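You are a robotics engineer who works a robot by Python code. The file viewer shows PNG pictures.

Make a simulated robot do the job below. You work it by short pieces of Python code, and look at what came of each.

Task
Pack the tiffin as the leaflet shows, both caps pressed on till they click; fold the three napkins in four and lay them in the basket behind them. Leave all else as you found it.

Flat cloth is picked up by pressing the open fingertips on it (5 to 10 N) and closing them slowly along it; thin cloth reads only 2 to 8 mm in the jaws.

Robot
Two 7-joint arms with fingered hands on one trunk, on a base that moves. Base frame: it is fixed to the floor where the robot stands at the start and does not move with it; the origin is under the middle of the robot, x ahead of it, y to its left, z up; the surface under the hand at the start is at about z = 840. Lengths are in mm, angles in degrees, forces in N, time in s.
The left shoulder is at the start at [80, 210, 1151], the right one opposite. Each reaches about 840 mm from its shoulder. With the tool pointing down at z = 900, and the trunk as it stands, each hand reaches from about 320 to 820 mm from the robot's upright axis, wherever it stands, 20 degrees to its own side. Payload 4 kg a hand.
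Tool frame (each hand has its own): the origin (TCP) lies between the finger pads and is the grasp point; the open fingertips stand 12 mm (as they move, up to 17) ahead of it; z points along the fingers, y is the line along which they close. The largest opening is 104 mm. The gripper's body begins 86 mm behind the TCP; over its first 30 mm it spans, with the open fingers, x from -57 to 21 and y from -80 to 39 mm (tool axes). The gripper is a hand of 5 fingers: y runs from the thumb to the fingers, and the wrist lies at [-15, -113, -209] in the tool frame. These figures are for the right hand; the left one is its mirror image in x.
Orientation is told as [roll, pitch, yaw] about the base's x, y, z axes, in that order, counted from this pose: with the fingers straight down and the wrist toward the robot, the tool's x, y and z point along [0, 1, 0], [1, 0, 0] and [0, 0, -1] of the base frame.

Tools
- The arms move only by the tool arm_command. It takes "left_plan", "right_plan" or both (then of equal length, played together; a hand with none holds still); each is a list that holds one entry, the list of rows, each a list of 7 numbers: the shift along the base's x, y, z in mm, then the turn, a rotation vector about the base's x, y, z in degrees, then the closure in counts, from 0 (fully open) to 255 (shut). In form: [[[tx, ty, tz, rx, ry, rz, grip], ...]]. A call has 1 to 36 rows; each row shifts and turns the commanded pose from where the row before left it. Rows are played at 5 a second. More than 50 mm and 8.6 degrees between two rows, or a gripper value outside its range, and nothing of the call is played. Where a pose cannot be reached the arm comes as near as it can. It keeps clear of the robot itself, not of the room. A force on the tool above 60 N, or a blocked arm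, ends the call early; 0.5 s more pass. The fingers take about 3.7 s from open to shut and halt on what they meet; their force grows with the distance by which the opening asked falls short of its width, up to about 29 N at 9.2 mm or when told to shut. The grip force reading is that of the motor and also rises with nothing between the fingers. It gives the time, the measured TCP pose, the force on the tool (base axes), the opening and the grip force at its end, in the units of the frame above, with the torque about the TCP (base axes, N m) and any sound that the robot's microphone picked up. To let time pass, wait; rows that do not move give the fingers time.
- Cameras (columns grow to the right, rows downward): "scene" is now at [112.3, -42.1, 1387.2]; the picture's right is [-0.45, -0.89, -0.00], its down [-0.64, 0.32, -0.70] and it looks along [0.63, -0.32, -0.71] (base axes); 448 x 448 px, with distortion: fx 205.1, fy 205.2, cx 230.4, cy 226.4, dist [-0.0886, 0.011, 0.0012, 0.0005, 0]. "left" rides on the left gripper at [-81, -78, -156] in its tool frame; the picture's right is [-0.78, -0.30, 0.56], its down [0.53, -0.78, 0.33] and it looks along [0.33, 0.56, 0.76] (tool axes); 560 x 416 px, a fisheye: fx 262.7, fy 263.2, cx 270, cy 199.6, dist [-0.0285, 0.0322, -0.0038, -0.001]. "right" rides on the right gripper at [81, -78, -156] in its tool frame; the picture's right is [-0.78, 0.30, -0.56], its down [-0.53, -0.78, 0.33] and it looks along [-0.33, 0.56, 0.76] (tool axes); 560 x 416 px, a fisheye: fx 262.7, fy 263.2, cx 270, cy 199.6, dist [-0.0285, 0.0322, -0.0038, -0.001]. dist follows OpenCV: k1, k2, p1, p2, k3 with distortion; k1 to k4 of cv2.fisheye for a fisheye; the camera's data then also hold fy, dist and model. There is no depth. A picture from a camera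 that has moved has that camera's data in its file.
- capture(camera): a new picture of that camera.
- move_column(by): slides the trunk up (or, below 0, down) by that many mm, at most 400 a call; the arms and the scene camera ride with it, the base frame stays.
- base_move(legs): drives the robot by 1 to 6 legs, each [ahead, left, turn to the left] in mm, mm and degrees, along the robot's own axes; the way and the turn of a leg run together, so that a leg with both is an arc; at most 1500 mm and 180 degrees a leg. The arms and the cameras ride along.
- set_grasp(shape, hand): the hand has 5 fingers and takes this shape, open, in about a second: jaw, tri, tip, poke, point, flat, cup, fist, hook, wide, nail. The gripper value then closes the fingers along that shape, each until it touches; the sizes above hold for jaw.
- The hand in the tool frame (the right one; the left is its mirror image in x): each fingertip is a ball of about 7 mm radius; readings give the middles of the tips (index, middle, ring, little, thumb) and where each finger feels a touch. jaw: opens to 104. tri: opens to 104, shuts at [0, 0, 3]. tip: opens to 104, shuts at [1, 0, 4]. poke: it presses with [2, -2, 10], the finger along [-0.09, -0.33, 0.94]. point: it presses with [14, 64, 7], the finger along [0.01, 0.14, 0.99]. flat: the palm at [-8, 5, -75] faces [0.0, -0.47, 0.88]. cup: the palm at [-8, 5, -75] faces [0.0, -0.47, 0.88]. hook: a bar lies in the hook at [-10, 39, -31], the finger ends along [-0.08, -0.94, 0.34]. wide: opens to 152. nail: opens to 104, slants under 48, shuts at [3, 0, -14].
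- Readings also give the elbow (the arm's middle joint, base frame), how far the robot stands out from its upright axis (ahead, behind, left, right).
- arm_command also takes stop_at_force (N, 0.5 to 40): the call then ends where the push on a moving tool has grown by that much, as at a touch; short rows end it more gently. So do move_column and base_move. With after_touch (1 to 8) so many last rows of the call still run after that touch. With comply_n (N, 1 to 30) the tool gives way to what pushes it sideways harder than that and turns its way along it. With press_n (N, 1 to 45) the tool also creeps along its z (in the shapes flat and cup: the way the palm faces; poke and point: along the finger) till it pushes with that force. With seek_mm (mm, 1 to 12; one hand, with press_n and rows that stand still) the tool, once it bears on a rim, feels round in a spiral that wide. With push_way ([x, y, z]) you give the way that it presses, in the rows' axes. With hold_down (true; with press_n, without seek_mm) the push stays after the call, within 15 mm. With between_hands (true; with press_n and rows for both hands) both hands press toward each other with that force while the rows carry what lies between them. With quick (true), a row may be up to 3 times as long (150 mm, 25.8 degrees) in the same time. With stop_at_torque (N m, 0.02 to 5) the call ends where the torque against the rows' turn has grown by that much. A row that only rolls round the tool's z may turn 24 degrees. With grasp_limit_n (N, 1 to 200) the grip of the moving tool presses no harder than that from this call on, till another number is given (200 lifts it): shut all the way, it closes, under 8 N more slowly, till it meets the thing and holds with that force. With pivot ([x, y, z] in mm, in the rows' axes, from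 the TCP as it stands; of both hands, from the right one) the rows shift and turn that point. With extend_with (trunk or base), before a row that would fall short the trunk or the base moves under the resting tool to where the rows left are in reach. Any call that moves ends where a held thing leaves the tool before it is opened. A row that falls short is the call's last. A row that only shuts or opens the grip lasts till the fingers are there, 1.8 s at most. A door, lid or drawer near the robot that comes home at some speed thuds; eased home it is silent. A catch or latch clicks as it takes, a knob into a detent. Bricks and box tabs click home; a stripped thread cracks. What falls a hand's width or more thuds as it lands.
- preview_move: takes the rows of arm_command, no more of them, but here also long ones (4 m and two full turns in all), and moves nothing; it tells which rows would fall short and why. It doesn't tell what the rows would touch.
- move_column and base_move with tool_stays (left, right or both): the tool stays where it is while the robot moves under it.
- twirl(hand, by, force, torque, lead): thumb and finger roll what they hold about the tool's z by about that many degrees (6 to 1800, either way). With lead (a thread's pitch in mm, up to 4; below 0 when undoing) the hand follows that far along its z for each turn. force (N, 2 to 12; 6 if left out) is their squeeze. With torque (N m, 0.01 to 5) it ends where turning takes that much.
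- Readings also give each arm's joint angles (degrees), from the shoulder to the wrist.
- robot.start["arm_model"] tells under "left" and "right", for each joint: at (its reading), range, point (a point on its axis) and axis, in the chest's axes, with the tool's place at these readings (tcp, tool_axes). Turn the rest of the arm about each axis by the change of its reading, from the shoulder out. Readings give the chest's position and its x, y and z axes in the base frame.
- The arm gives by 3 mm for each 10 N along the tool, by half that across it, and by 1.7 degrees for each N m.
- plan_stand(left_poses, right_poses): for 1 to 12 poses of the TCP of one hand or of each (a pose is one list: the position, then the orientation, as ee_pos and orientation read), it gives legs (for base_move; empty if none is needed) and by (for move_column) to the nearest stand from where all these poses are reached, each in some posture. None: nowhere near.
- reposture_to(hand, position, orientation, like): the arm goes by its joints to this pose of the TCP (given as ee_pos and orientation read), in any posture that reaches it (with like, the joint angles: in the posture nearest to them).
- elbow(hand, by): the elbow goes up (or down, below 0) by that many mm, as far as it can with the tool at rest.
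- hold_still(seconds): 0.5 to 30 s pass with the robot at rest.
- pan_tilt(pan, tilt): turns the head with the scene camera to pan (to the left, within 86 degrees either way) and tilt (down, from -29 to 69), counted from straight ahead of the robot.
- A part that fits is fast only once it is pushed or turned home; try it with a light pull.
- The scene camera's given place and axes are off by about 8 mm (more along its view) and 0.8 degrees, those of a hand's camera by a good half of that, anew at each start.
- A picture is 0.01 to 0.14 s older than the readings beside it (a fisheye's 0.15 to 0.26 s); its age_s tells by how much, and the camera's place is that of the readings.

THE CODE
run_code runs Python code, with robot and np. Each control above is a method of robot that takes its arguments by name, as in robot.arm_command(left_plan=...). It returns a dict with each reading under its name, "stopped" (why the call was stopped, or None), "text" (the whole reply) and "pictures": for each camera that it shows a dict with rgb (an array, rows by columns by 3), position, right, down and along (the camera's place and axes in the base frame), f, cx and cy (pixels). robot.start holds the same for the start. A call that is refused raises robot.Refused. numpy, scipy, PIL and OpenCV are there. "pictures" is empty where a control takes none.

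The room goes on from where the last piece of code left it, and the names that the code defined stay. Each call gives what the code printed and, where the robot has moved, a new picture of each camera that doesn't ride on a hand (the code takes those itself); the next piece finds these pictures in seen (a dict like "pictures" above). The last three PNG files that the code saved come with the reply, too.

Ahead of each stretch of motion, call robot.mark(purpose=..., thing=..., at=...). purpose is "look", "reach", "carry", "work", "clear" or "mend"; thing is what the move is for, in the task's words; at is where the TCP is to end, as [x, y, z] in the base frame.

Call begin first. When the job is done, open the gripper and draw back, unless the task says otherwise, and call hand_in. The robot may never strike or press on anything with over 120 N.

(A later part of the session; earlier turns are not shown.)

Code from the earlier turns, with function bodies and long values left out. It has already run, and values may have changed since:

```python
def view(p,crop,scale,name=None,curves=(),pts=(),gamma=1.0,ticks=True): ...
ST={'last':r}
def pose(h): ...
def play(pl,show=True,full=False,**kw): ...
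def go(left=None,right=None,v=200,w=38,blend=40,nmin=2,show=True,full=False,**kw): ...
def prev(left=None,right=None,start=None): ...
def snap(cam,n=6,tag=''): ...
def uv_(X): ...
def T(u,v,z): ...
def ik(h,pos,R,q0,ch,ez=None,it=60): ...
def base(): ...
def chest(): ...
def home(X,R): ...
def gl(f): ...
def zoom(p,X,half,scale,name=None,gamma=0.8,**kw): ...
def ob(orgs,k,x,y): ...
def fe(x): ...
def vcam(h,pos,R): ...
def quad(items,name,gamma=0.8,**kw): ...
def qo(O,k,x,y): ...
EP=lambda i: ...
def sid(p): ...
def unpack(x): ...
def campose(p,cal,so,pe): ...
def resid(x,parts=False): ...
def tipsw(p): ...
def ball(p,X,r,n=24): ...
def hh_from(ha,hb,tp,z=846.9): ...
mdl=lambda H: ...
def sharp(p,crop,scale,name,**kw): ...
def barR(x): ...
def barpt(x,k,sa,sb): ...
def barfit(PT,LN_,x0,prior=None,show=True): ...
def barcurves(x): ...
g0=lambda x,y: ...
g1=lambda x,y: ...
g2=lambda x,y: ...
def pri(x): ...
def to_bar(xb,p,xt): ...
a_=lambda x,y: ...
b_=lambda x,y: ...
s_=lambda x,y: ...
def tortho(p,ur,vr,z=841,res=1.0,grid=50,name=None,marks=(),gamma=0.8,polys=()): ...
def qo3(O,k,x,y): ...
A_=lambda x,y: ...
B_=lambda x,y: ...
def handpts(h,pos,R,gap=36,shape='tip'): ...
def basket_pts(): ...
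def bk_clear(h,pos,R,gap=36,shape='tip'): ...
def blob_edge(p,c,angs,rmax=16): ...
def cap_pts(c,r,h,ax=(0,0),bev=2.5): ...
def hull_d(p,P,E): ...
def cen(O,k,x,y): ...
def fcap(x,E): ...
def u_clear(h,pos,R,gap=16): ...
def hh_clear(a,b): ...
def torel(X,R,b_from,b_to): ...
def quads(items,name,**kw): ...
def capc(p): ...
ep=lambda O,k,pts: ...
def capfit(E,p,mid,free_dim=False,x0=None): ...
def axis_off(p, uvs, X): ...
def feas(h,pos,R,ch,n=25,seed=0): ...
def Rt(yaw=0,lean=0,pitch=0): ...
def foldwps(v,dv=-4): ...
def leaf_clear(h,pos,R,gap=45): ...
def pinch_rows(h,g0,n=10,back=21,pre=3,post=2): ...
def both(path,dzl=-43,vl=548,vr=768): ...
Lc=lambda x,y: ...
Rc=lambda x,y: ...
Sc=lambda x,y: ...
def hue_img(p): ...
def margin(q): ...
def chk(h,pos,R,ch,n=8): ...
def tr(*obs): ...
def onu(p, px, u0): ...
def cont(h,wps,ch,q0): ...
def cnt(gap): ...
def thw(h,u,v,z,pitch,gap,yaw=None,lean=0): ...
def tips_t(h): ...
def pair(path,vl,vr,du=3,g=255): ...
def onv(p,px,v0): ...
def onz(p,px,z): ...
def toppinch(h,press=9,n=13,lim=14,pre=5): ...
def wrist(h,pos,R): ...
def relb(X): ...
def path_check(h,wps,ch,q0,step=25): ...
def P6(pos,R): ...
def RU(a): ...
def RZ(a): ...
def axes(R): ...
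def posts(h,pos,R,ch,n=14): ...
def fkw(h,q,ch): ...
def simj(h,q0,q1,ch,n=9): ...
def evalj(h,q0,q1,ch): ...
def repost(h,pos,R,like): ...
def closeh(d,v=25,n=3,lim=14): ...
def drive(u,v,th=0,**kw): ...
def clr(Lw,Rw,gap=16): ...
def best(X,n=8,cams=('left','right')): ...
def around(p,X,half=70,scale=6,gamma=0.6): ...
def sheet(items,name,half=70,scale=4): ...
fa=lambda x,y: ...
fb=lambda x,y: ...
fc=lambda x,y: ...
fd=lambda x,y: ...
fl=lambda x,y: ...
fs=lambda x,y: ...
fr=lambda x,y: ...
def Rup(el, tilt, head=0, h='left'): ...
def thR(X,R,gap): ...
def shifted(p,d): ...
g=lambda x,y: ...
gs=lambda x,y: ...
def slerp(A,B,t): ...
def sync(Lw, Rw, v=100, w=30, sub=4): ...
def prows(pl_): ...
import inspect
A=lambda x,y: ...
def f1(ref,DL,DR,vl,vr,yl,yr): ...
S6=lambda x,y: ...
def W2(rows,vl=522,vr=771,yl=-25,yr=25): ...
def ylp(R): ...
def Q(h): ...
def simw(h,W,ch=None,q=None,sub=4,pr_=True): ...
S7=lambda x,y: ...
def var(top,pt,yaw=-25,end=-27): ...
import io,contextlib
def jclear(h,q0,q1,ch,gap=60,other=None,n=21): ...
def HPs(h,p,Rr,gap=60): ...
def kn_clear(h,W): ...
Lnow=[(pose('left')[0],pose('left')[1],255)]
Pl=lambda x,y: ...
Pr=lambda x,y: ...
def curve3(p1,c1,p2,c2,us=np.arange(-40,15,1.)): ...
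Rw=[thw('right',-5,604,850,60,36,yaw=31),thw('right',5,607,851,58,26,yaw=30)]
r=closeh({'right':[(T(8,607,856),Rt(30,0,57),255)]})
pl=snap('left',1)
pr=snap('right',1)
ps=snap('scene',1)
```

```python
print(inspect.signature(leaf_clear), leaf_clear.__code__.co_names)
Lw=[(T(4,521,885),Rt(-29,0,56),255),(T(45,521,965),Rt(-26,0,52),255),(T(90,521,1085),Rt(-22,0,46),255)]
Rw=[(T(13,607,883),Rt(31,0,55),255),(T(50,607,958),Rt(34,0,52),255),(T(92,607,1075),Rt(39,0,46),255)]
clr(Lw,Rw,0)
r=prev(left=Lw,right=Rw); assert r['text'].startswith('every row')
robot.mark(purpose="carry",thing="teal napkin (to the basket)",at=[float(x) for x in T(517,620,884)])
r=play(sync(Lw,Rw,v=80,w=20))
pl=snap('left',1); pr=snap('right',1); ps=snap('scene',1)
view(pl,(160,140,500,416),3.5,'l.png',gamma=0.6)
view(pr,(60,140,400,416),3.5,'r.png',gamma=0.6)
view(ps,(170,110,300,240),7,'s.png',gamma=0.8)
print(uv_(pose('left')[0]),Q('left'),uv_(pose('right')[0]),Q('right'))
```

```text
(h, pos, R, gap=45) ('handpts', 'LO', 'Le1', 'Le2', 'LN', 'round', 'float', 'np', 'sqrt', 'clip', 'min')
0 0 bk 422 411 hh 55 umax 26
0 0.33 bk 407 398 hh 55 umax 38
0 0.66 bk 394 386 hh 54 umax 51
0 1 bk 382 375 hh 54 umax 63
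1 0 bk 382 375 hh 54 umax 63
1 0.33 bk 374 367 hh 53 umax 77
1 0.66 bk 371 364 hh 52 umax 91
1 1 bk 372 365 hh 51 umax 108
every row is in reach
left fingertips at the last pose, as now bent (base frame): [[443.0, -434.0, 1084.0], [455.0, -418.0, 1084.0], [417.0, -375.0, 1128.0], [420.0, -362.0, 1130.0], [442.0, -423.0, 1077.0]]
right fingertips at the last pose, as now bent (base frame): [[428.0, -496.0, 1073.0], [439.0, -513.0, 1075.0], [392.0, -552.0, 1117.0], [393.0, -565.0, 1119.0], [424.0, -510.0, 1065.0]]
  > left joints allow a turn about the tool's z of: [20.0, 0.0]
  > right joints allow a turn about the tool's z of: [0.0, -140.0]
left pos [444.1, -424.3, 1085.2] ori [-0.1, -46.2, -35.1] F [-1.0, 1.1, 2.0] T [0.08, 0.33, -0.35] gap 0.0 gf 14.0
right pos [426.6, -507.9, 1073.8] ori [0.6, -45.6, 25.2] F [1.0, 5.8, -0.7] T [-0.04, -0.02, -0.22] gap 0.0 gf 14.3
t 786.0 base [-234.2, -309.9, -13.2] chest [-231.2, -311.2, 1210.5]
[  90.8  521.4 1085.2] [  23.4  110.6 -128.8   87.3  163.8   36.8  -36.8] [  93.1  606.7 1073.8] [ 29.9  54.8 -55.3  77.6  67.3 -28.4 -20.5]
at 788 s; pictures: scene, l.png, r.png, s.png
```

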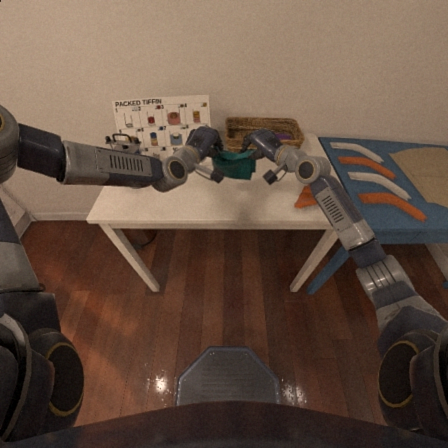

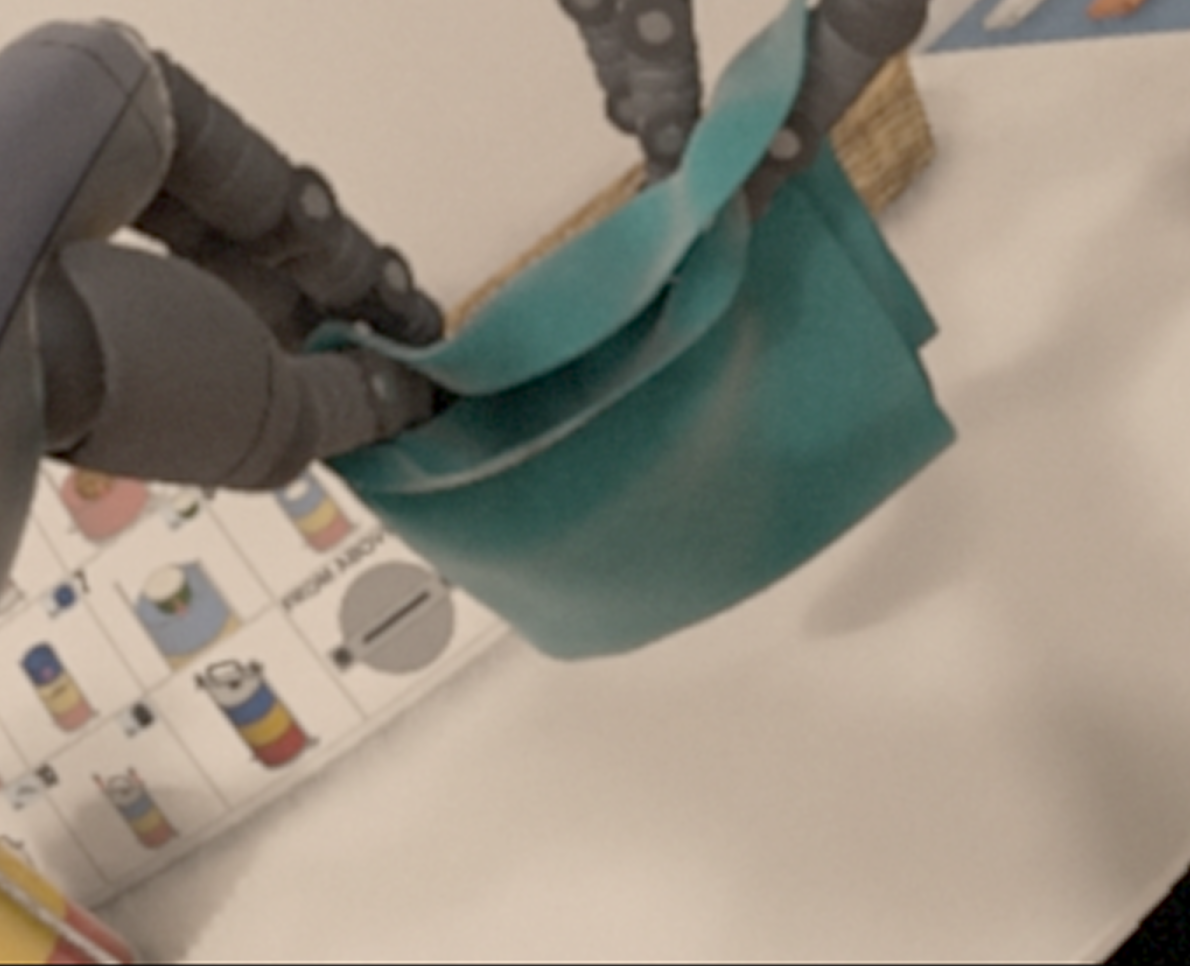

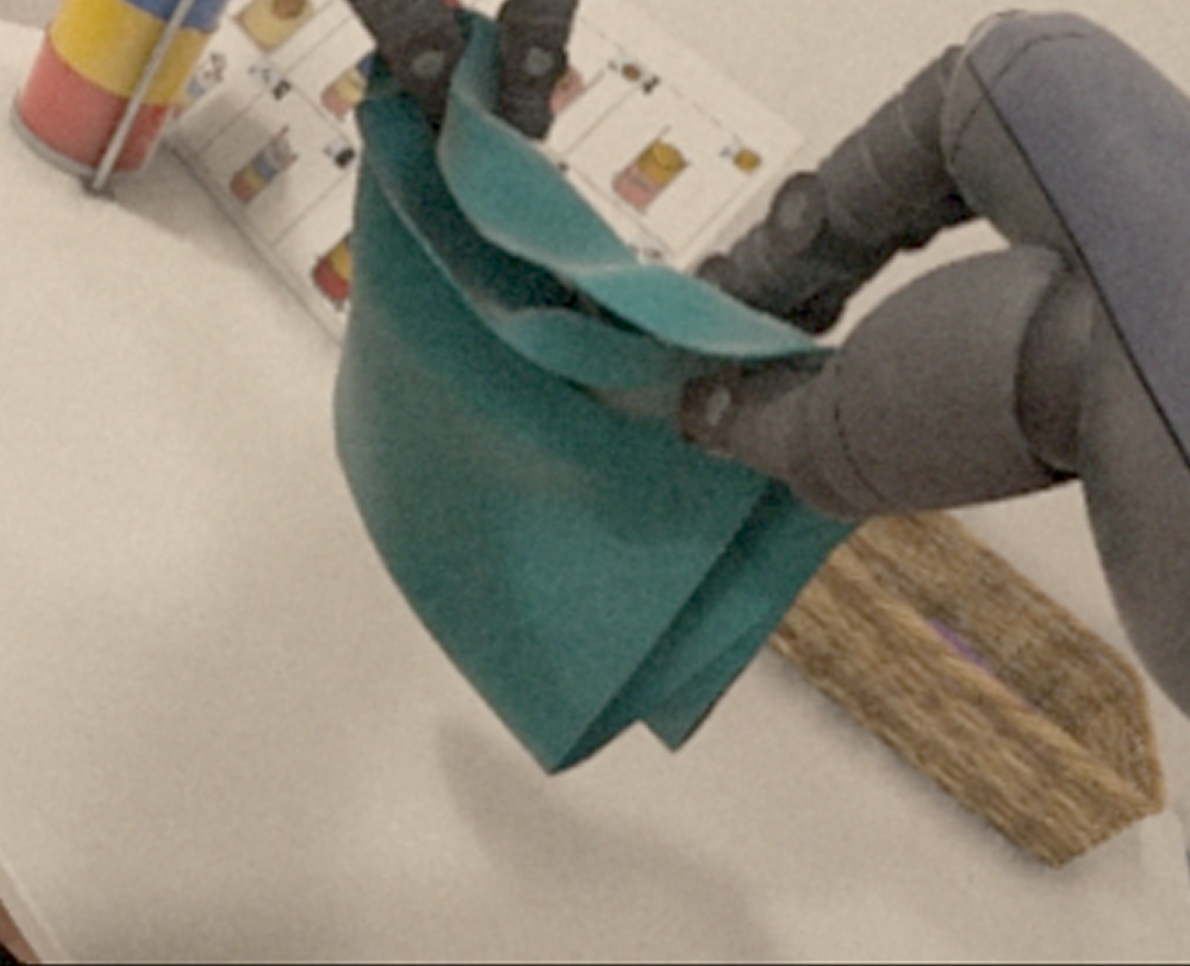

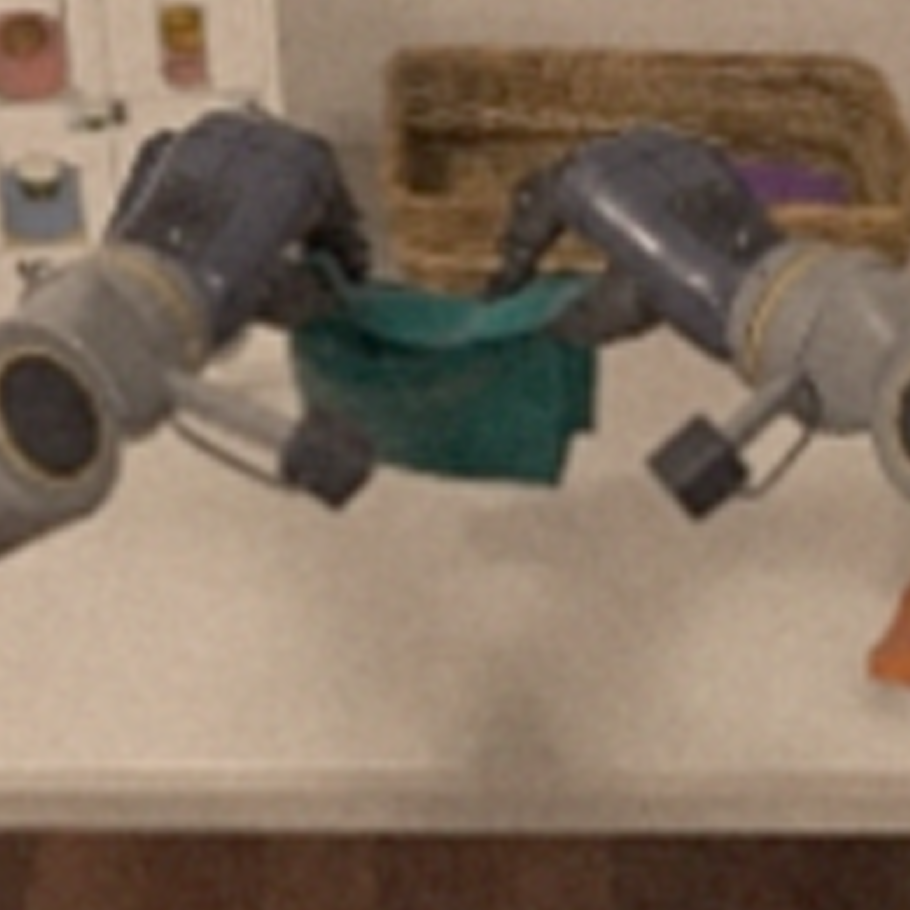

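```python
Pl=lambda x,y:(160+x/3.5,140+y/3.5); Pr=lambda x,y:(60+x/3.5,140+y/3.5)
print('low far',tr((pl,Pl(957,435)),(pr,Pr(552,773))))
print('up far',tr((pl,Pl(937,330)),(pr,Pr(674,750))))
print('left bottom',tr((pl,Pl(565,660)),(pr,Pr(340,445))))
print(ST['last']['left_elbow'],uv_(np.array(ST['last']['left_elbow'])),uv_(np.array(ST['last']['right_elbow'])))
BU,BV=-170,662
b0=uv_(np.array([base()[0],base()[1],0.])); D=T(BU,BV,0)-T(b0[0],b0[1],0)
vl,vr=620,706
LB=[(T(570,vl,1030),Rt(-18,0,46),255),(T(612,vl,975),Rt(-16,0,44),255),(T(572,vl,938),Rt(-16,0,32),255),(T(517,vl,884),Rt(-20,0,16),255)]
RB=[(T(574,vr,1022),Rt(42,0,46),255),(T(618,vr,967),Rt(44,0,44),255),(T(580,vr,933),Rt(46,0,32),255),(T(526,vr,884),Rt(50,0,16),255)]
clr(LB,RB,0)
print([leaf_clear('left',w[0],w[1]) for w in LB])
sh=lambda W:[(w[0]-D,w[1],w[2]) for w in W]
r=prev(left=sh(LB),right=sh(RB))
simw('left',sh(LB));simw('right',sh(RB));
```

```text
low far (array([102.1, 637.2, 954.4]), [array([-0.6, -0.6]), array([-0.7,  0.7])])
up far (array([119.1, 655. , 976. ]), [array([-0.6, -0.6]), array([-0.7,  0.7])])
left bottom (array([151.6, 503.6, 942.3]), [array([1.8, 2. ]), array([ 1.7, -1.8])])
[159.0, -59.1, 1328.0] [-271.2  232.2 1328. ] [-315.4  909.8 1029. ]
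0 0 bk 117 112 hh 51 umax 592
0 0.33 bk 101 98 hh 51 umax 608
0 0.66 bk 86 81 hh 50 umax 624
0 1 bk 67 58 hh 50 umax 640
1 0 bk 67 58 hh 50 umax 640
1 0.33 bk 68 61 hh 48 umax 631
1 0.66 bk 64 68 hh 45 umax 622
1 1 bk 60 71 hh 43 umax 613
2 0 bk 60 71 hh 43 umax 613
2 0.33 bk 51 62 hh 39 umax 600
2 0.66 bk 33 53 hh 35 umax 587
2 1 bk 14 36 hh 32 umax 574
[59, 42, 53, 56]
left hand would fall short: row 3, 4 (row 3: joint 3, 5 at its end (1 is at the shoulder); short by 27.0 mm and 7.0 degrees; another posture of the arm reaches the last pose; with extend_with the robot looks for a place from which the rows are in reach)
left fingertips at the last pose, as now bent (base frame): [[442.0, -438.0, 881.0], [453.0, -421.0, 880.0], [439.0, -395.0, 946.0], [443.0, -383.0, 951.0], [439.0, -425.0, 878.0]]
right fingertips at the last pose, as now bent (base frame): [[430.0, -504.0, 881.0], [443.0, -516.0, 881.0], [429.0, -547.0, 947.0], [434.0, -559.0, 951.0], [427.0, -520.0, 878.0]]
left [ 144.  525. 1030.] [  14.  100. -134.   70.  162.   36.  -34.] err 1.3 margin 2.0
left [186. 525. 975.] [   8.   90. -135.   51.  159.   30.  -31.] err 0.0 margin 5.0
left [146. 525. 938.] [   4.   97. -145.   60.  162.   26.  -33.] err 57.4 margin 2.0
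left [ 91. 525. 884.] [  -2.  106. -145.   69.  162.   16.  -19.] err 171.4 margin 2.0
right [ 148.  611. 1022.] [ 20.  56. -47.  54. 100. -29. -61.] err 0.0 margin 52.0
right [192. 611. 967.] [  7.  63. -33.  23. 114. -38. -90.] err 0.0 margin 21.0
right [154. 611. 933.] [ 14.  61. -49.  36. 100. -37. -66.] err 0.0 margin 34.0
right [100. 611. 884.] [ 17.  62. -63.  43.  88. -43. -46.] err 0.0 margin 41.0
at 792 s; pictures: scene
```

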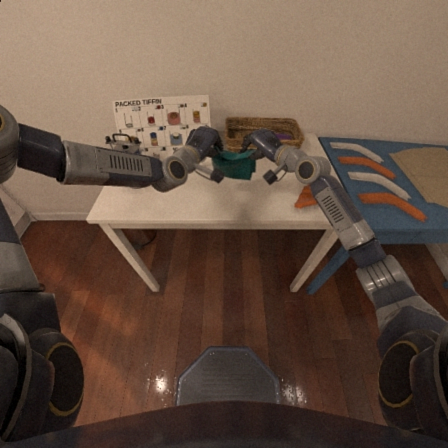

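```python
ch=chest(); pL,RL=pose('left'); pR,RR=pose('right')
q1,e=ik('left',pL,RL,np.array([30,50,-55,80,45,-30,0.]),ch); print(np.round(q1),e)
dev=[np.linalg.norm(fkw('left',Q('left')+(q1-Q('left'))*t,ch)[0]-pL) for t in np.linspace(0,1,11)]; print(np.round(dev))
res=[]
for pit in(60,68,76):
  for yaw in(-22,-32,-42):
    for yaw2 in(-25,-35):
        Lx=[(pL,Rt(yaw,0,pit),255),(pL,Rt(yaw2,0,50),255)]+sh(LB); Rx=[(pR,RR,255)]*2+sh(RB)
        with contextlib.redirect_stdout(io.StringIO()):
            r=prev(left=Lx,right=Rx)
        print(pit,yaw,yaw2,r['text'][:110].replace('\n',' '))
```

```text
[ 20.  47. -46.  87.  16. -36.  18.] 9.972435002924502e-05
[  3.  91. 163. 216. 246. 256. 244. 211. 159.  88.   0.]
60 -22 -25 left hand would fall short: row 5, 6 (row 5: joint 3, 5 at its end (1 is at the shoulder); short by 27.0 mm an
60 -22 -35 left hand would fall short: row 5, 6 (row 5: joint 3, 5 at its end (1 is at the shoulder); short by 27.0 mm an
60 -32 -25 left hand would fall short: row 5, 6 (row 5: joint 3, 5 at its end (1 is at the shoulder); short by 27.0 mm an
60 -32 -35 left hand would fall short: row 5, 6 (row 5: joint 3, 5 at its end (1 is at the shoulder); short by 27.0 mm an
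60 -42 -25 left hand would fall short: row 5, 6 (row 5: joint 3, 5 at its end (1 is at the shoulder); short by 27.0 mm an
60 -42 -35 left hand would fall short: row 5, 6 (row 5: joint 3, 5 at its end (1 is at the shoulder); short by 27.0 mm an
68 -22 -25 left hand would fall short: row 5, 6 (row 5: joint 3, 5 at its end (1 is at the shoulder); short by 27.0 mm an
68 -22 -35 left hand would fall short: row 5, 6 (row 5: joint 3, 5 at its end (1 is at the shoulder); short by 27.0 mm an
68 -32 -25 left hand would fall short: row 5, 6 (row 5: joint 3, 5 at its end (1 is at the shoulder); short by 27.0 mm an
68 -32 -35 left hand would fall short: row 5, 6 (row 5: joint 3, 5 at its end (1 is at the shoulder); short by 27.0 mm an
68 -42 -25 left hand would fall short: row 5, 6 (row 5: joint 3, 5 at its end (1 is at the shoulder); short by 27.0 mm an
68 -42 -35 left hand would fall short: row 5, 6 (row 5: joint 3, 5 at its end (1 is at the shoulder); short by 27.0 mm an
76 -22 -25 left hand would fall short: row 5, 6 (row 5: joint 3, 5 at its end (1 is at the shoulder); short by 27.0 mm an
76 -22 -35 left hand would fall short: row 5, 6 (row 5: joint 3, 5 at its end (1 is at the shoulder); short by 27.0 mm an
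76 -32 -25 left hand would fall short: row 5, 6 (row 5: joint 3, 5 at its end (1 is at the shoulder); short by 27.0 mm an
76 -32 -35 left hand would fall short: row 5, 6 (row 5: joint 3, 5 at its end (1 is at the shoulder); short by 27.0 mm an
76 -42 -25 left hand would fall short: row 5, 6 (row 5: joint 3, 5 at its end (1 is at the shoulder); short by 27.0 mm an
76 -42 -35 left hand would fall short: row 5, 6 (row 5: joint 3, 5 at its end (1 is at the shoulder); short by 27.0 mm an
at 796 s; pictures: scene
```

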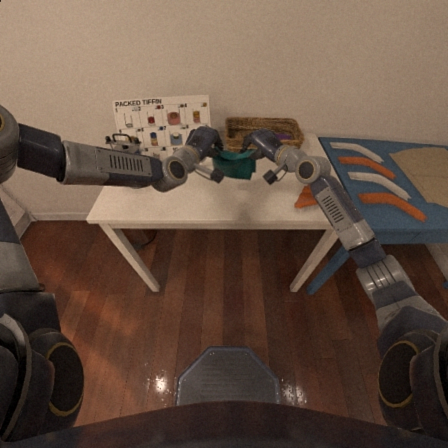

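```python
def lay(vl,yl,pe,y2=None):
    yr=yl+60; vr=vl+86
    LB=[(T(540,vl,1070),Rt(yl,0,48),255),(T(600,vl,975),Rt(yl,0,46),255),(T(566,vl,936),Rt(yl,0,(46+pe)/2+2),255),(T(519,vl,884),Rt(yl-2,0,pe),255)]
    RB=[(T(548,vr,1060),Rt(yr,0,48),255),(T(618,vr,967),Rt(yr,0,46),255),(T(580,vr,933),Rt(yr,0,(46+pe)/2+2),255),(T(528,vr,884),Rt(yr+4,0,pe),255)]
    return LB,RB
for BU,BV in[(-170,720),(-170,760),(-130,720),(-130,760),(-100,760)]:
    D=T(BU,BV,0)-T(b0[0],b0[1],0)
    for yl,pe in[(-18,16),(-18,26),(-24,20)]:
        LB,RB=lay(622,yl,pe)
        with contextlib.redirect_stdout(io.StringIO()):
            r=prev(left=sh(LB),right=sh(RB))
        print(BU,BV,yl,pe,r['text'][:130].replace('\n',' '))
```

```text
-170 720 -18 16 left hand would fall short: row 4 (row 4: joint 3, 5 at its end (1 is at the shoulder); short by 23.0 mm and 6.0 degrees; another 
-170 720 -18 26 every row is in reach left fingertips at the last pose, as now bent (base frame): [[458.0, -386.0, 881.0], [468.0, -371.0, 881.0],
-170 720 -24 20 every row is in reach left fingertips at the last pose, as now bent (base frame): [[456.0, -385.0, 881.0], [468.0, -371.0, 881.0],
-170 760 -18 16 every row is in reach left fingertips at the last pose, as now bent (base frame): [[467.0, -346.0, 880.0], [477.0, -331.0, 880.0],
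-170 760 -18 26 every row is in reach left fingertips at the last pose, as now bent (base frame): [[467.0, -347.0, 881.0], [477.0, -332.0, 881.0],
-170 760 -24 20 every row is in reach left fingertips at the last pose, as now bent (base frame): [[466.0, -346.0, 881.0], [477.0, -333.0, 881.0],
-130 720 -18 16 left hand would fall short: row 4 (row 4: joint 3, 5 at its end (1 is at the shoulder); short by 35.0 mm and 9.0 degrees; another 
-130 720 -18 26 every row is in reach left fingertips at the last pose, as now bent (base frame): [[419.0, -376.0, 881.0], [429.0, -361.0, 881.0],
-130 720 -24 20 every row is in reach left fingertips at the last pose, as now bent (base frame): [[417.0, -376.0, 881.0], [429.0, -362.0, 881.0],
-130 760 -18 16 every row is in reach left fingertips at the last pose, as now bent (base frame): [[428.0, -337.0, 880.0], [438.0, -322.0, 880.0],
-130 760 -18 26 every row is in reach left fingertips at the last pose, as now bent (base frame): [[428.0, -337.0, 881.0], [438.0, -322.0, 881.0],
-130 760 -24 20 every row is in reach left fingertips at the last pose, as now bent (base frame): [[427.0, -337.0, 881.0], [438.0, -323.0, 881.0],
-100 760 -18 16 every row is in reach left fingertips at the last pose, as now bent (base frame): [[399.0, -330.0, 880.0], [408.0, -315.0, 880.0],
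-100 760 -18 26 every row is in reach left fingertips at the last pose, as now bent (base frame): [[399.0, -331.0, 881.0], [409.0, -316.0, 881.0],
-100 760 -24 20 every row is in reach left fingertips at the last pose, as now bent (base frame): [[398.0, -330.0, 881.0], [409.0, -316.0, 881.0],
at 796 s; pictures: scene
```

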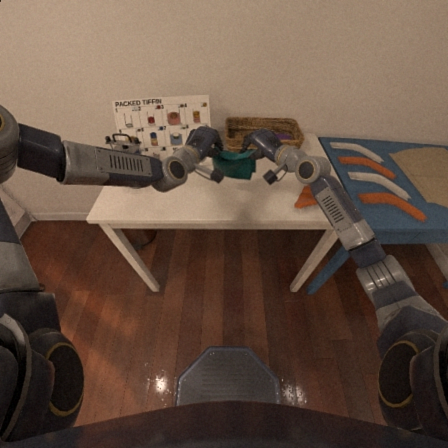

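```python
r=drive(-170,755,0)
pl=snap('left',1); pr=snap('right',1); ps=snap('scene',1)
view(pl,(0,0,560,416),2,'l.png',gamma=0.7)
view(pr,(0,0,560,416),2,'r.png',gamma=0.7)
view(ps,(0,0,448,448),2,'s.png',gamma=0.8)
print(uv_(pose('left')[0]),Q('left'),uv_(pose('right')[0]),Q('right'))
```

```text
left pos [814.3, -707.7, 1085.1] ori [0.0, -46.1, -35.4] F [-1.6, 1.8, 1.4] T [-0.03, 0.26, -0.16] gap 0.0 gf 14.0
right pos [796.5, -791.7, 1074.0] ori [0.5, -45.6, 25.0] F [1.2, 2.8, 0.6] T [-0.13, 0.21, 0.11] gap 0.0 gf 13.4
t 800.2 base [135.9, -587.7, -13.2] chest [139.8, -591.5, 1210.4]
base [-171.2  751.7] 0.2
[ 516.6  711.2 1085.1] [  23.4  110.6 -128.7   87.4  164.    36.8  -37.1] [ 518.7  797.1 1074. ] [ 29.9  54.8 -55.4  77.7  67.3 -28.4 -20.5]
at 801 s; pictures: scene, l.png, r.png, s.png
```

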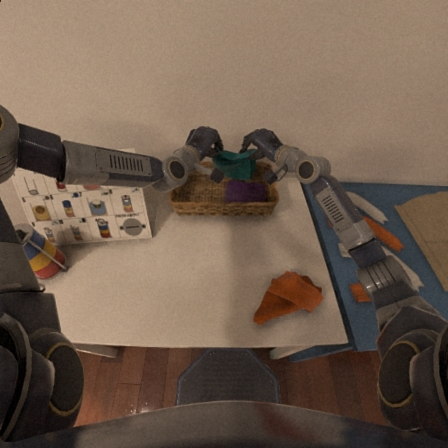

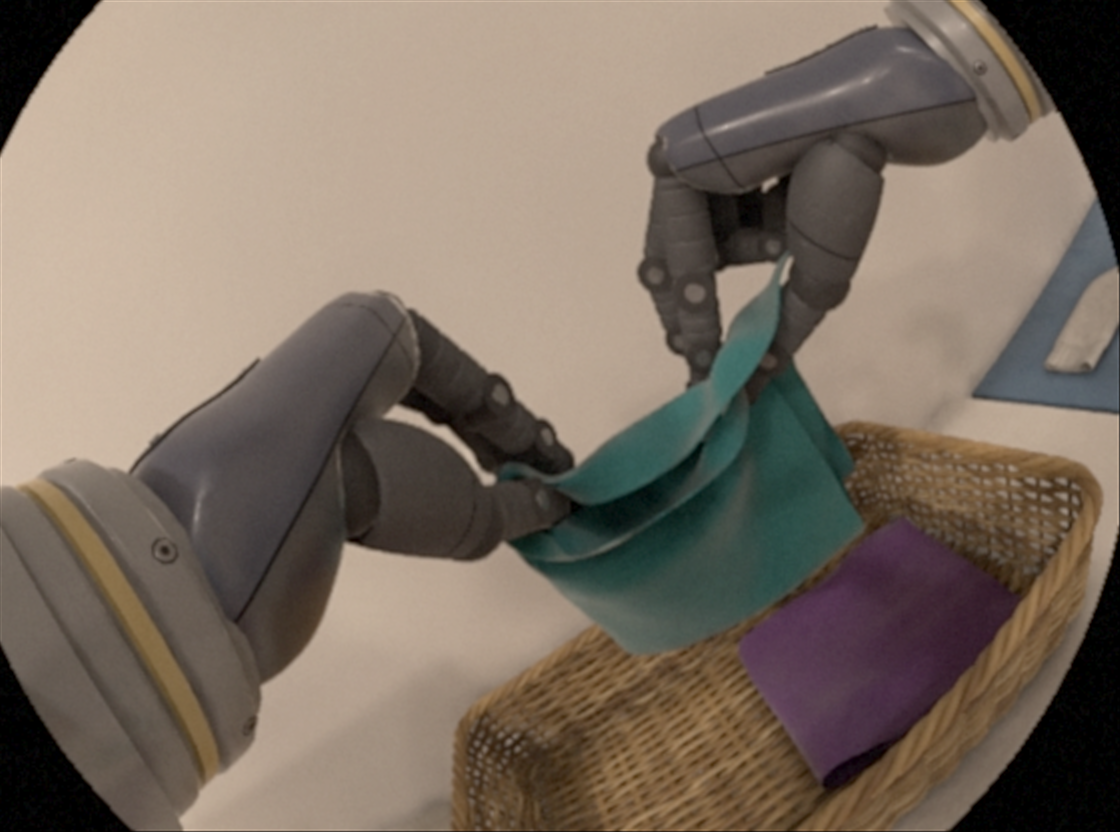

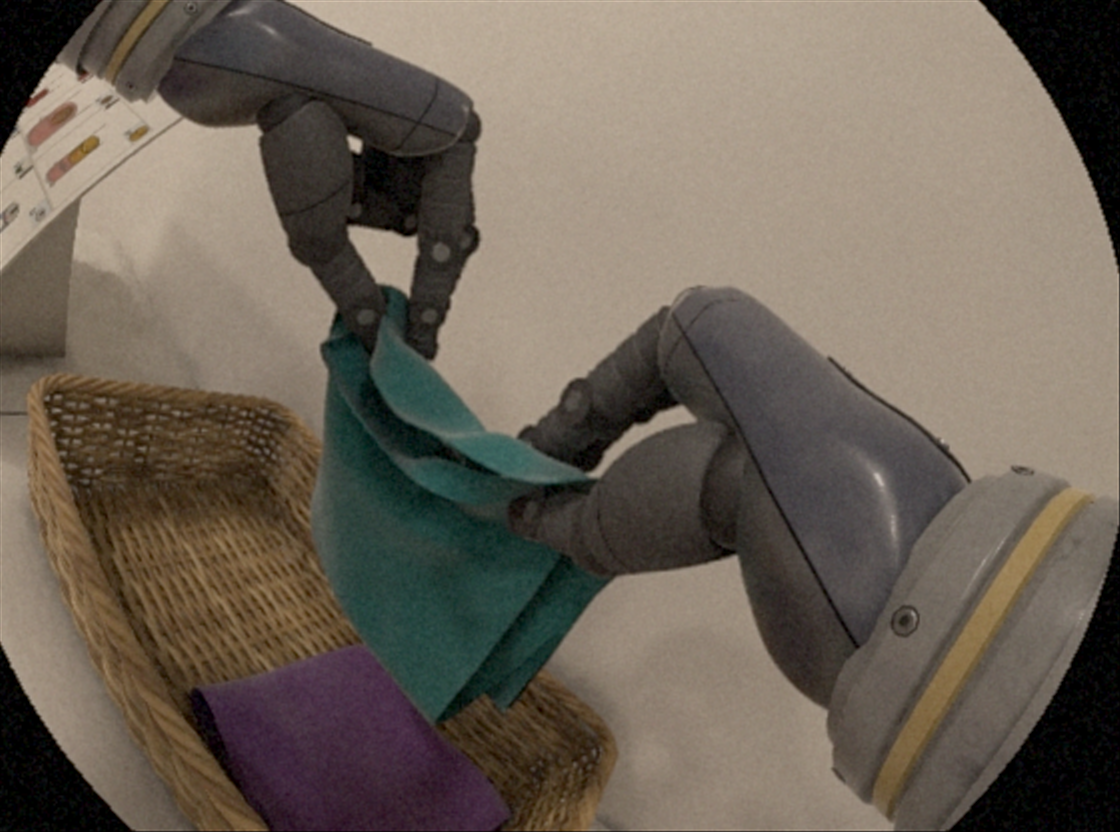

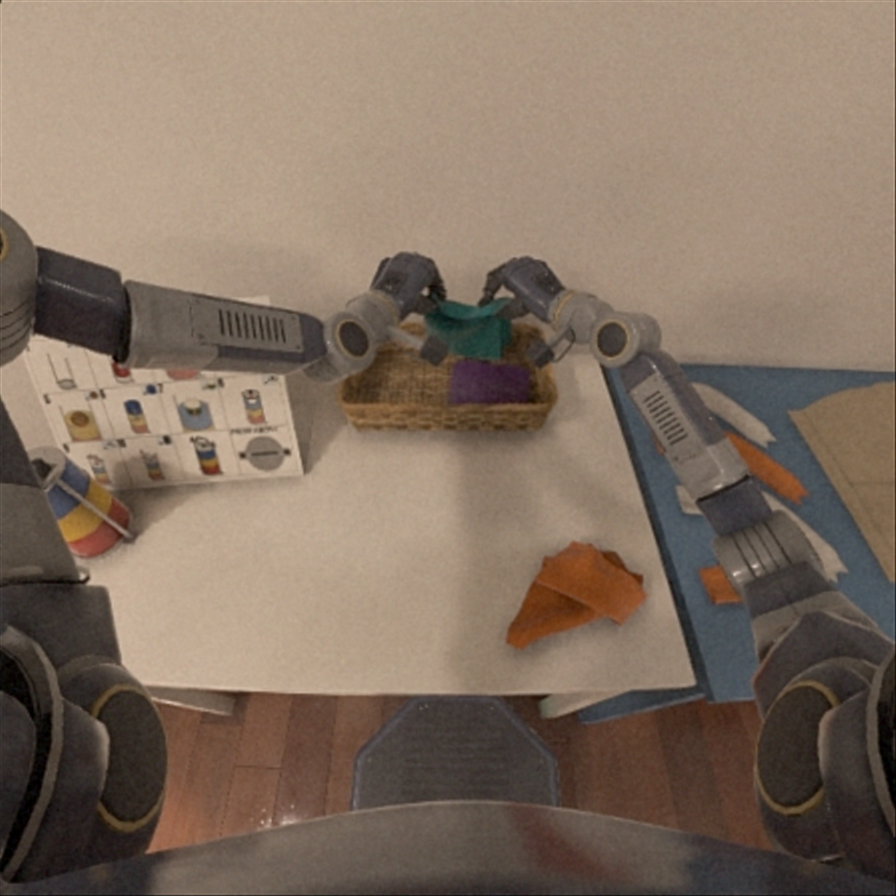

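```python
print('far-left rim',tr((pl,A(462,722)),(pr,A(283,405))))
print('far-right rim',tr((pl,A(843,425)),(pr,A(612,745))))
print('purple FL',tr((pl,A(741,647)),(pr,A(362,645))))
print('purple FR',tr((pl,A(905,518)),(pr,A(510,815))))
print('purple NL',tr((pl,A(826,786)),(pr,A(191,690))))
print('near-left rim',np.round(onz(pr,A(35,380),922)),'near rim',np.round(onz(pr,A(105,660),925)),np.round(onz(pl,A(985,690),925)),'left rim',np.round(onz(pr,A(160,388),925)))
print('floor far-left',np.round(onz(pr,A(262,470),848)),'floor near-left',np.round(onz(pr,A(95,500),848)))
print('leaflet bottom right',np.round(onz(ps,A(303,474),843)),'top right',np.round(onz(ps,A(268,297),1110)))
vl=620
LB=[(T(560,vl+14,1060),Rt(-19,0,46),255),(T(588,vl,996),Rt(-17,0,43),255),(T(563,vl,941),Rt(-17,0,32),255),(T(517,vl,884),Rt(-19,0,18),255)]
RB=[(T(575,vl+98,1046),Rt(41,0,50),255),(T(622,vl+80,976),Rt(43,0,54),255),(T(586,vl+83,930),Rt(45,0,38),255),(T(528,vl+86,884),Rt(48,0,18),255)]
clr(LB,RB,0)
print([leaf_clear('left',w[0],w[1]) for w in LB])
r=prev(left=LB,right=RB)
```

```text
far-left rim (array([667.3, 535.4, 923.9]), [array([-0.9, -1.4]), array([-1.2,  0.9])])
far-right rim (array([676.8, 925.3, 918.1]), [array([0.3, 0.3]), array([ 0.3, -0.4])])
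purple FL (array([624.7, 745.2, 863.8]), [array([-0.6, -0.7]), array([-0.7,  0.6])])
purple FR (array([614.1, 905.1, 854.4]), [array([-0.7, -0.7]), array([-0.8,  0.9])])
purple NL (array([483.6, 729.9, 865.1]), [array([-0.5, -0.6]), array([-0.6,  0.5])])
near-left rim [439. 534. 922.] near rim [422. 730. 925.] [428. 800. 925.] left rim [541. 530. 925.]
floor far-left [685. 536. 848.] floor near-left [495. 566. 848.]
leaflet bottom right [348. 476. 843.] top right [ 484.  466. 1110.]
0 0 bk 148 123 hh 52 umax 589
0 0.33 bk 129 96 hh 52 umax 605
0 0.66 bk 110 67 hh 52 umax 620
0 1 bk 91 40 hh 53 umax 635
1 0 bk 91 40 hh 53 umax 635
1 0.33 bk 81 45 hh 50 umax 628
1 0.66 bk 71 50 hh 47 umax 621
1 1 bk 63 51 hh 44 umax 613
2 0 bk 63 51 hh 44 umax 613
2 0.33 bk 47 50 hh 40 umax 600
2 0.66 bk 29 45 hh 37 umax 587
2 1 bk 11 35 hh 34 umax 573
[79, 50, 53, 56]
every row is in reach
left fingertips at the last pose, as now bent (base frame): [[835.0, -630.0, 880.0], [845.0, -615.0, 880.0], [829.0, -585.0, 946.0], [832.0, -573.0, 950.0], [831.0, -617.0, 878.0]]
right fingertips at the last pose, as now bent (base frame): [[825.0, -694.0, 881.0], [838.0, -707.0, 881.0], [821.0, -739.0, 946.0], [825.0, -751.0, 950.0], [822.0, -710.0, 877.0]]
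at 801 s; pictures: scene
```

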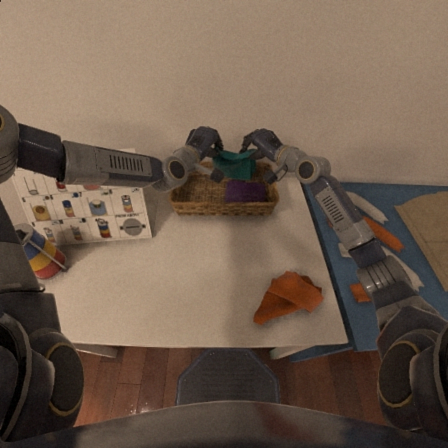

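```python
for u,v_,p_,y_ in[(517,620,18,-19),(520,620,14,-19),(520,612,14,-19),(520,620,10,-19),(520,620,14,-26),(520,612,12,-24),(520,606,12,-22)]:
    L_=LB[:3]+[(T(u,v_,884),Rt(y_,0,p_),255)]
    with contextlib.redirect_stdout(io.StringIO()):
        r=prev(left=L_,right=RB)
    print(u,v_,p_,y_,bk_clear('left',L_[-1][0],L_[-1][1],0),bk_clear('left',L_[-1][0],L_[-1][1],28),leaf_clear('left',L_[-1][0],L_[-1][1]),r['text'][:60])
```

```text
517 620 18 -19 11 7 56 every row is in reach
left fingertips at the last pose, as n
520 620 14 -19 19 14 58 left hand would fall short: row 4 (row 4: joint 3, 5 at its 
520 612 14 -19 19 14 50 every row is in reach
left fingertips at the last pose, as n
520 620 10 -19 24 18 61 left hand would fall short: row 4 (row 4: joint 3, 5 at its 
520 620 14 -26 21 16 44 every row is in reach
left fingertips at the last pose, as n
520 612 12 -24 23 17 42 every row is in reach
left fingertips at the last pose, as n
520 606 12 -22 22 17 40 every row is in reach
left fingertips at the last pose, as n
at 801 s; pictures: scene
```

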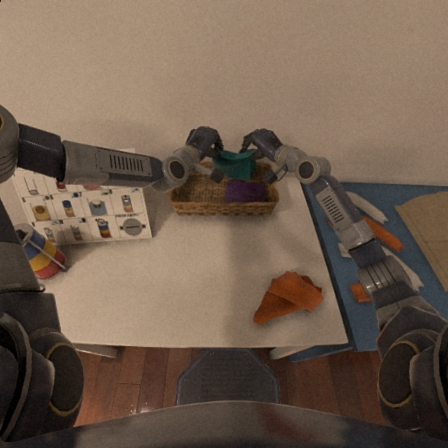

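```python
vl=607
LB=[(T(556,vl+22,1062),Rt(-19,0,46),255),(T(586,vl,996),Rt(-17,0,43),255),(T(562,vl,941),Rt(-18,0,30),255),(T(519,vl,884),Rt(-22,0,13),255)]
RB=[(T(570,vl+106,1048),Rt(41,0,50),255),(T(620,vl+80,976),Rt(43,0,54),255),(T(585,vl+83,930),Rt(44,0,37),255),(T(529,vl+86,884),Rt(47,0,14),255)]
clr(LB,RB,0)
print([leaf_clear('left',w[0],w[1]) for w in LB])
assert prows(sync(LB,RB,v=80,w=22))
r=play(sync(LB[:2],RB[:2],v=70,w=20))
pl=snap('left',1); pr=snap('right',1); ps=snap('scene',1)
view(pl,(0,0,560,416),2,'l.png',gamma=0.7)
view(pr,(0,0,560,416),2,'r.png',gamma=0.7)
view(ps,(100,100,320,260),4,'s.png',gamma=0.8)
print(uv_(pose('left')[0]),Q('left'),uv_(pose('right')[0]),Q('right'))
```

```text
0 0 bk 148 125 hh 52 umax 584
0 0.33 bk 127 97 hh 52 umax 601
0 0.66 bk 105 68 hh 52 umax 617
0 1 bk 83 39 hh 53 umax 633
1 0 bk 83 39 hh 53 umax 633
1 0.33 bk 71 46 hh 50 umax 626
1 0.66 bk 61 51 hh 47 umax 619
1 1 bk 52 53 hh 43 umax 612
2 0 bk 52 53 hh 43 umax 612
2 0.33 bk 45 54 hh 38 umax 601
2 0.66 bk 35 51 hh 34 umax 589
2 1 bk 20 39 hh 28 umax 577
[76, 39, 39, 41]
every row is in reach
  > left joints allow a turn about the tool's z of: [0.0, -10.0]
  > right joints allow a turn about the tool's z of: [120.0, 0.0]
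left pos [906.9, -621.8, 995.5] ori [-0.1, -42.9, -30.5] F [0.0, 2.9, 2.0] T [-0.03, 0.38, -0.2] gap 0.0 gf 14.2
right pos [921.9, -705.8, 975.2] ori [0.2, -54.0, 29.4] F [0.1, 2.9, 2.0] T [-0.2, 0.27, 0.01] gap 0.0 gf 14.7
t 804.5 base [135.9, -587.7, -13.2] chest [140.6, -590.7, 1208.7]
[586.8 606.2 995.5] [  30.1   91.8 -124.3   65.9  141.9   23.7  -29.9] [620.8 684.5 975.2] [  -9.6   63.   -11.4   14.5  122.9  -33.1 -115.6]
at 805 s; pictures: scene, l.png, r.png, s.png
```

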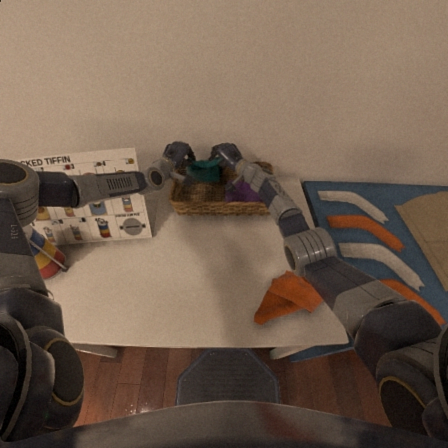

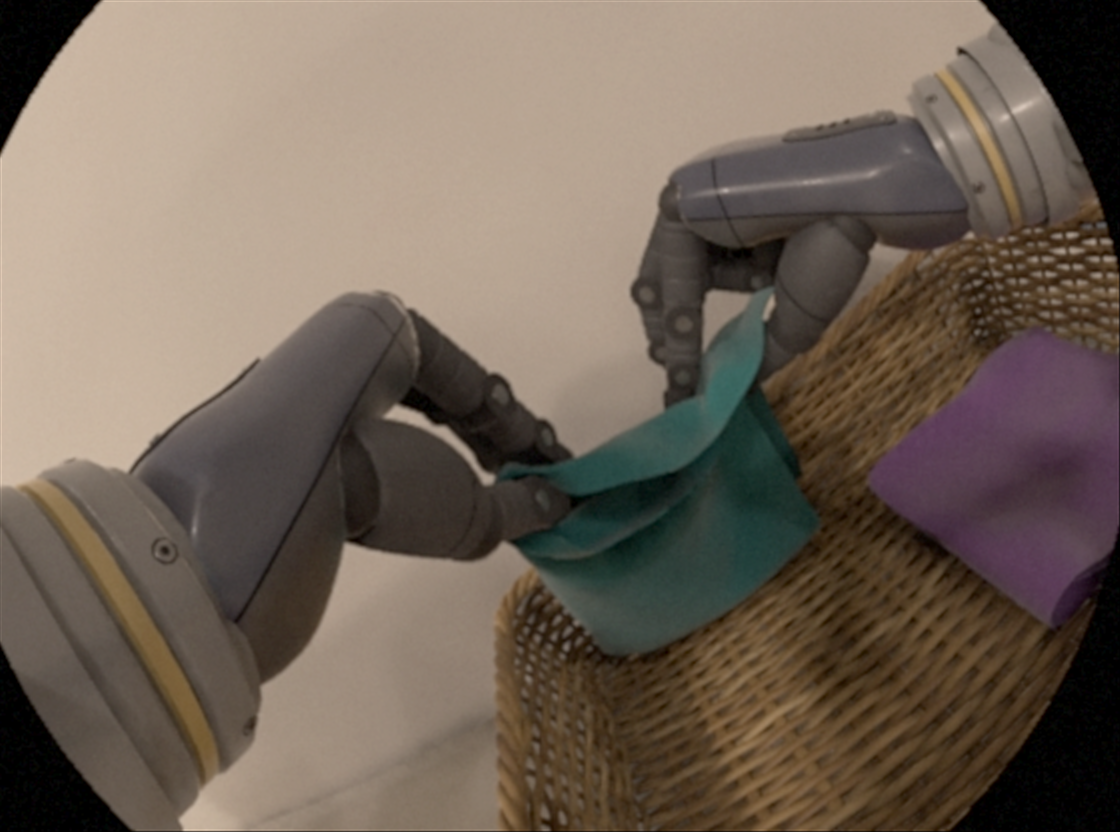

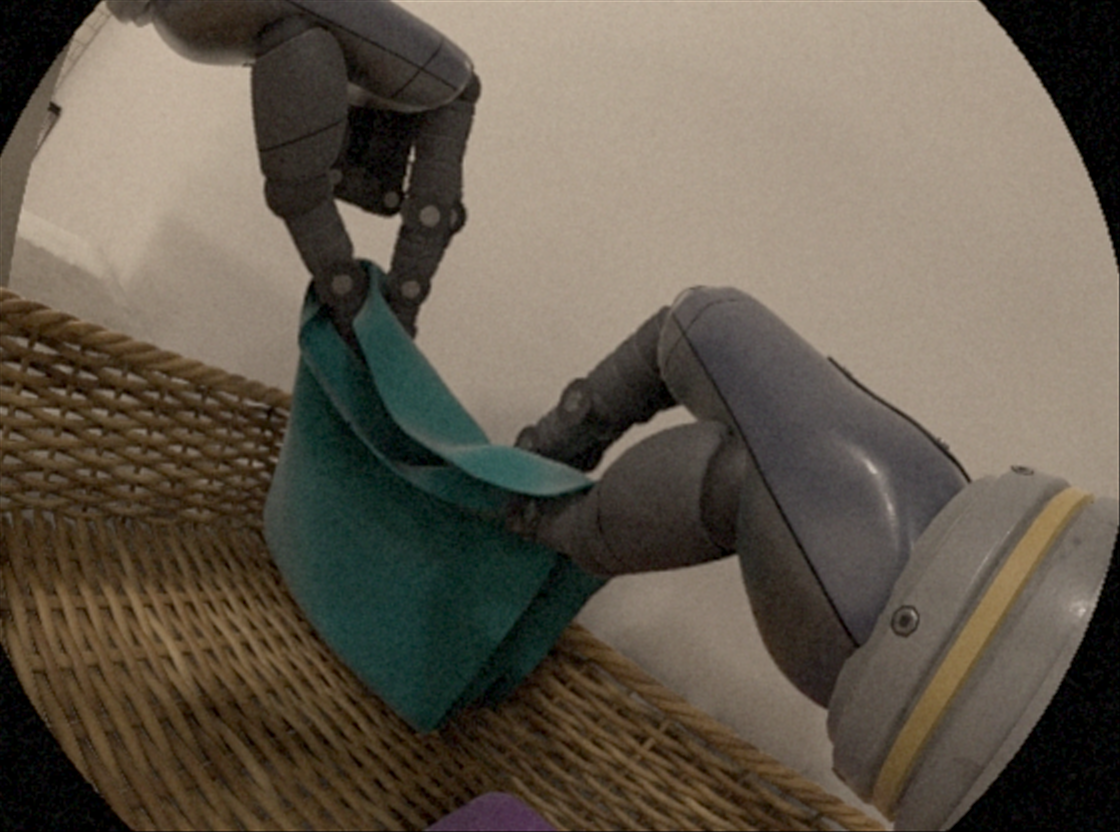

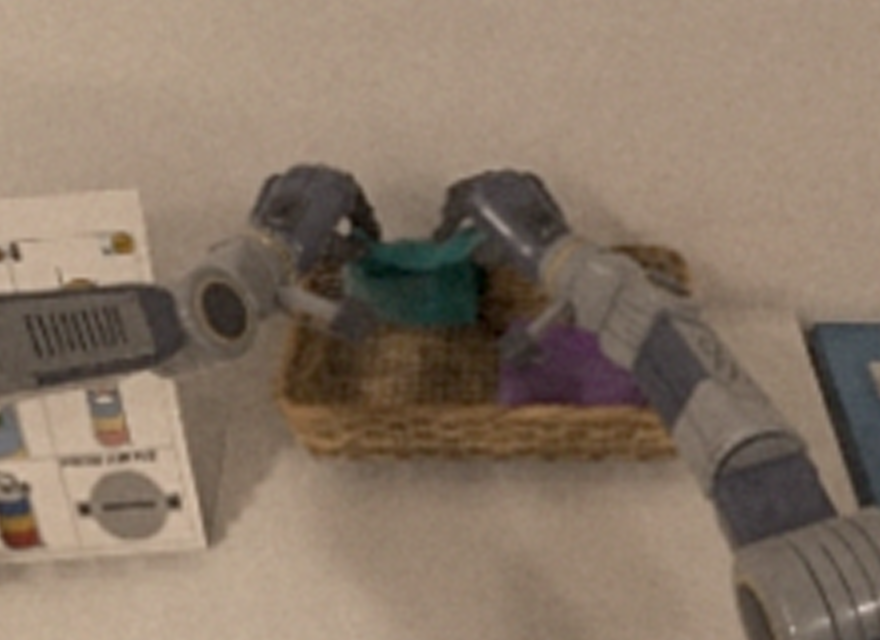

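```python
print(tr((pl,A(820,522)),(pr,A(425,735))),tr((pl,A(612,655)),(pr,A(266,530))))
LB2=[(T(580,vl,972),Rt(-17,0,40),255)]+LB[2:]; RB2=[(T(610,vl+81,955),Rt(43,0,48),255)]+RB[2:]
pl_=sync(LB2,RB2,v=55,w=20); assert prows(pl_)
r=play(pl_)
pl=snap('left',1); pr=snap('right',1); ps=snap('scene',1)
view(pl,(0,0,560,416),2,'l.png',gamma=0.7)
view(pr,(0,0,560,416),2,'r.png',gamma=0.7)
view(ps,(100,100,320,260),4,'s.png',gamma=0.8)
print(uv_(pose('left')[0]),Q('left'),uv_(pose('right')[0]),Q('right'))
```

```text
(array([631.2, 706. , 858.7]), [array([0.3, 0.4]), array([ 0.5, -0.4])]) (array([644.1, 566. , 861.5]), [array([0.6, 1. ]), array([ 1.1, -0.7])])
every row is in reach
  > left joints allow a turn about the tool's z of: [70.0, 0.0]
  > right joints allow a turn about the tool's z of: [0.0, -20.0]
left pos [839.8, -609.0, 885.1] ori [-0.2, -13.2, -35.1] F [0.4, -2.1, 1.5] T [-0.27, 0.35, -0.06] gap 0.0 gf 13.7
right pos [829.8, -693.6, 884.0] ori [-0.1, -14.1, 33.4] F [2.7, 4.6, 1.4] T [-0.14, 0.37, 0.18] gap 0.0 gf 14.1
t 808.3 base [135.9, -587.7, -13.2] chest [140.5, -591.0, 1209.7]
[518.5 609.3 885.1] [  19.3   99.3 -145.7   64.5  163.7    2.5  -30.6] [528.4 693.9 884. ] [  2.5  66.1 -66.8  37.7  77.5 -35.6 -26.1]
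at 810 s; pictures: scene, l.png, r.png, s.png
```

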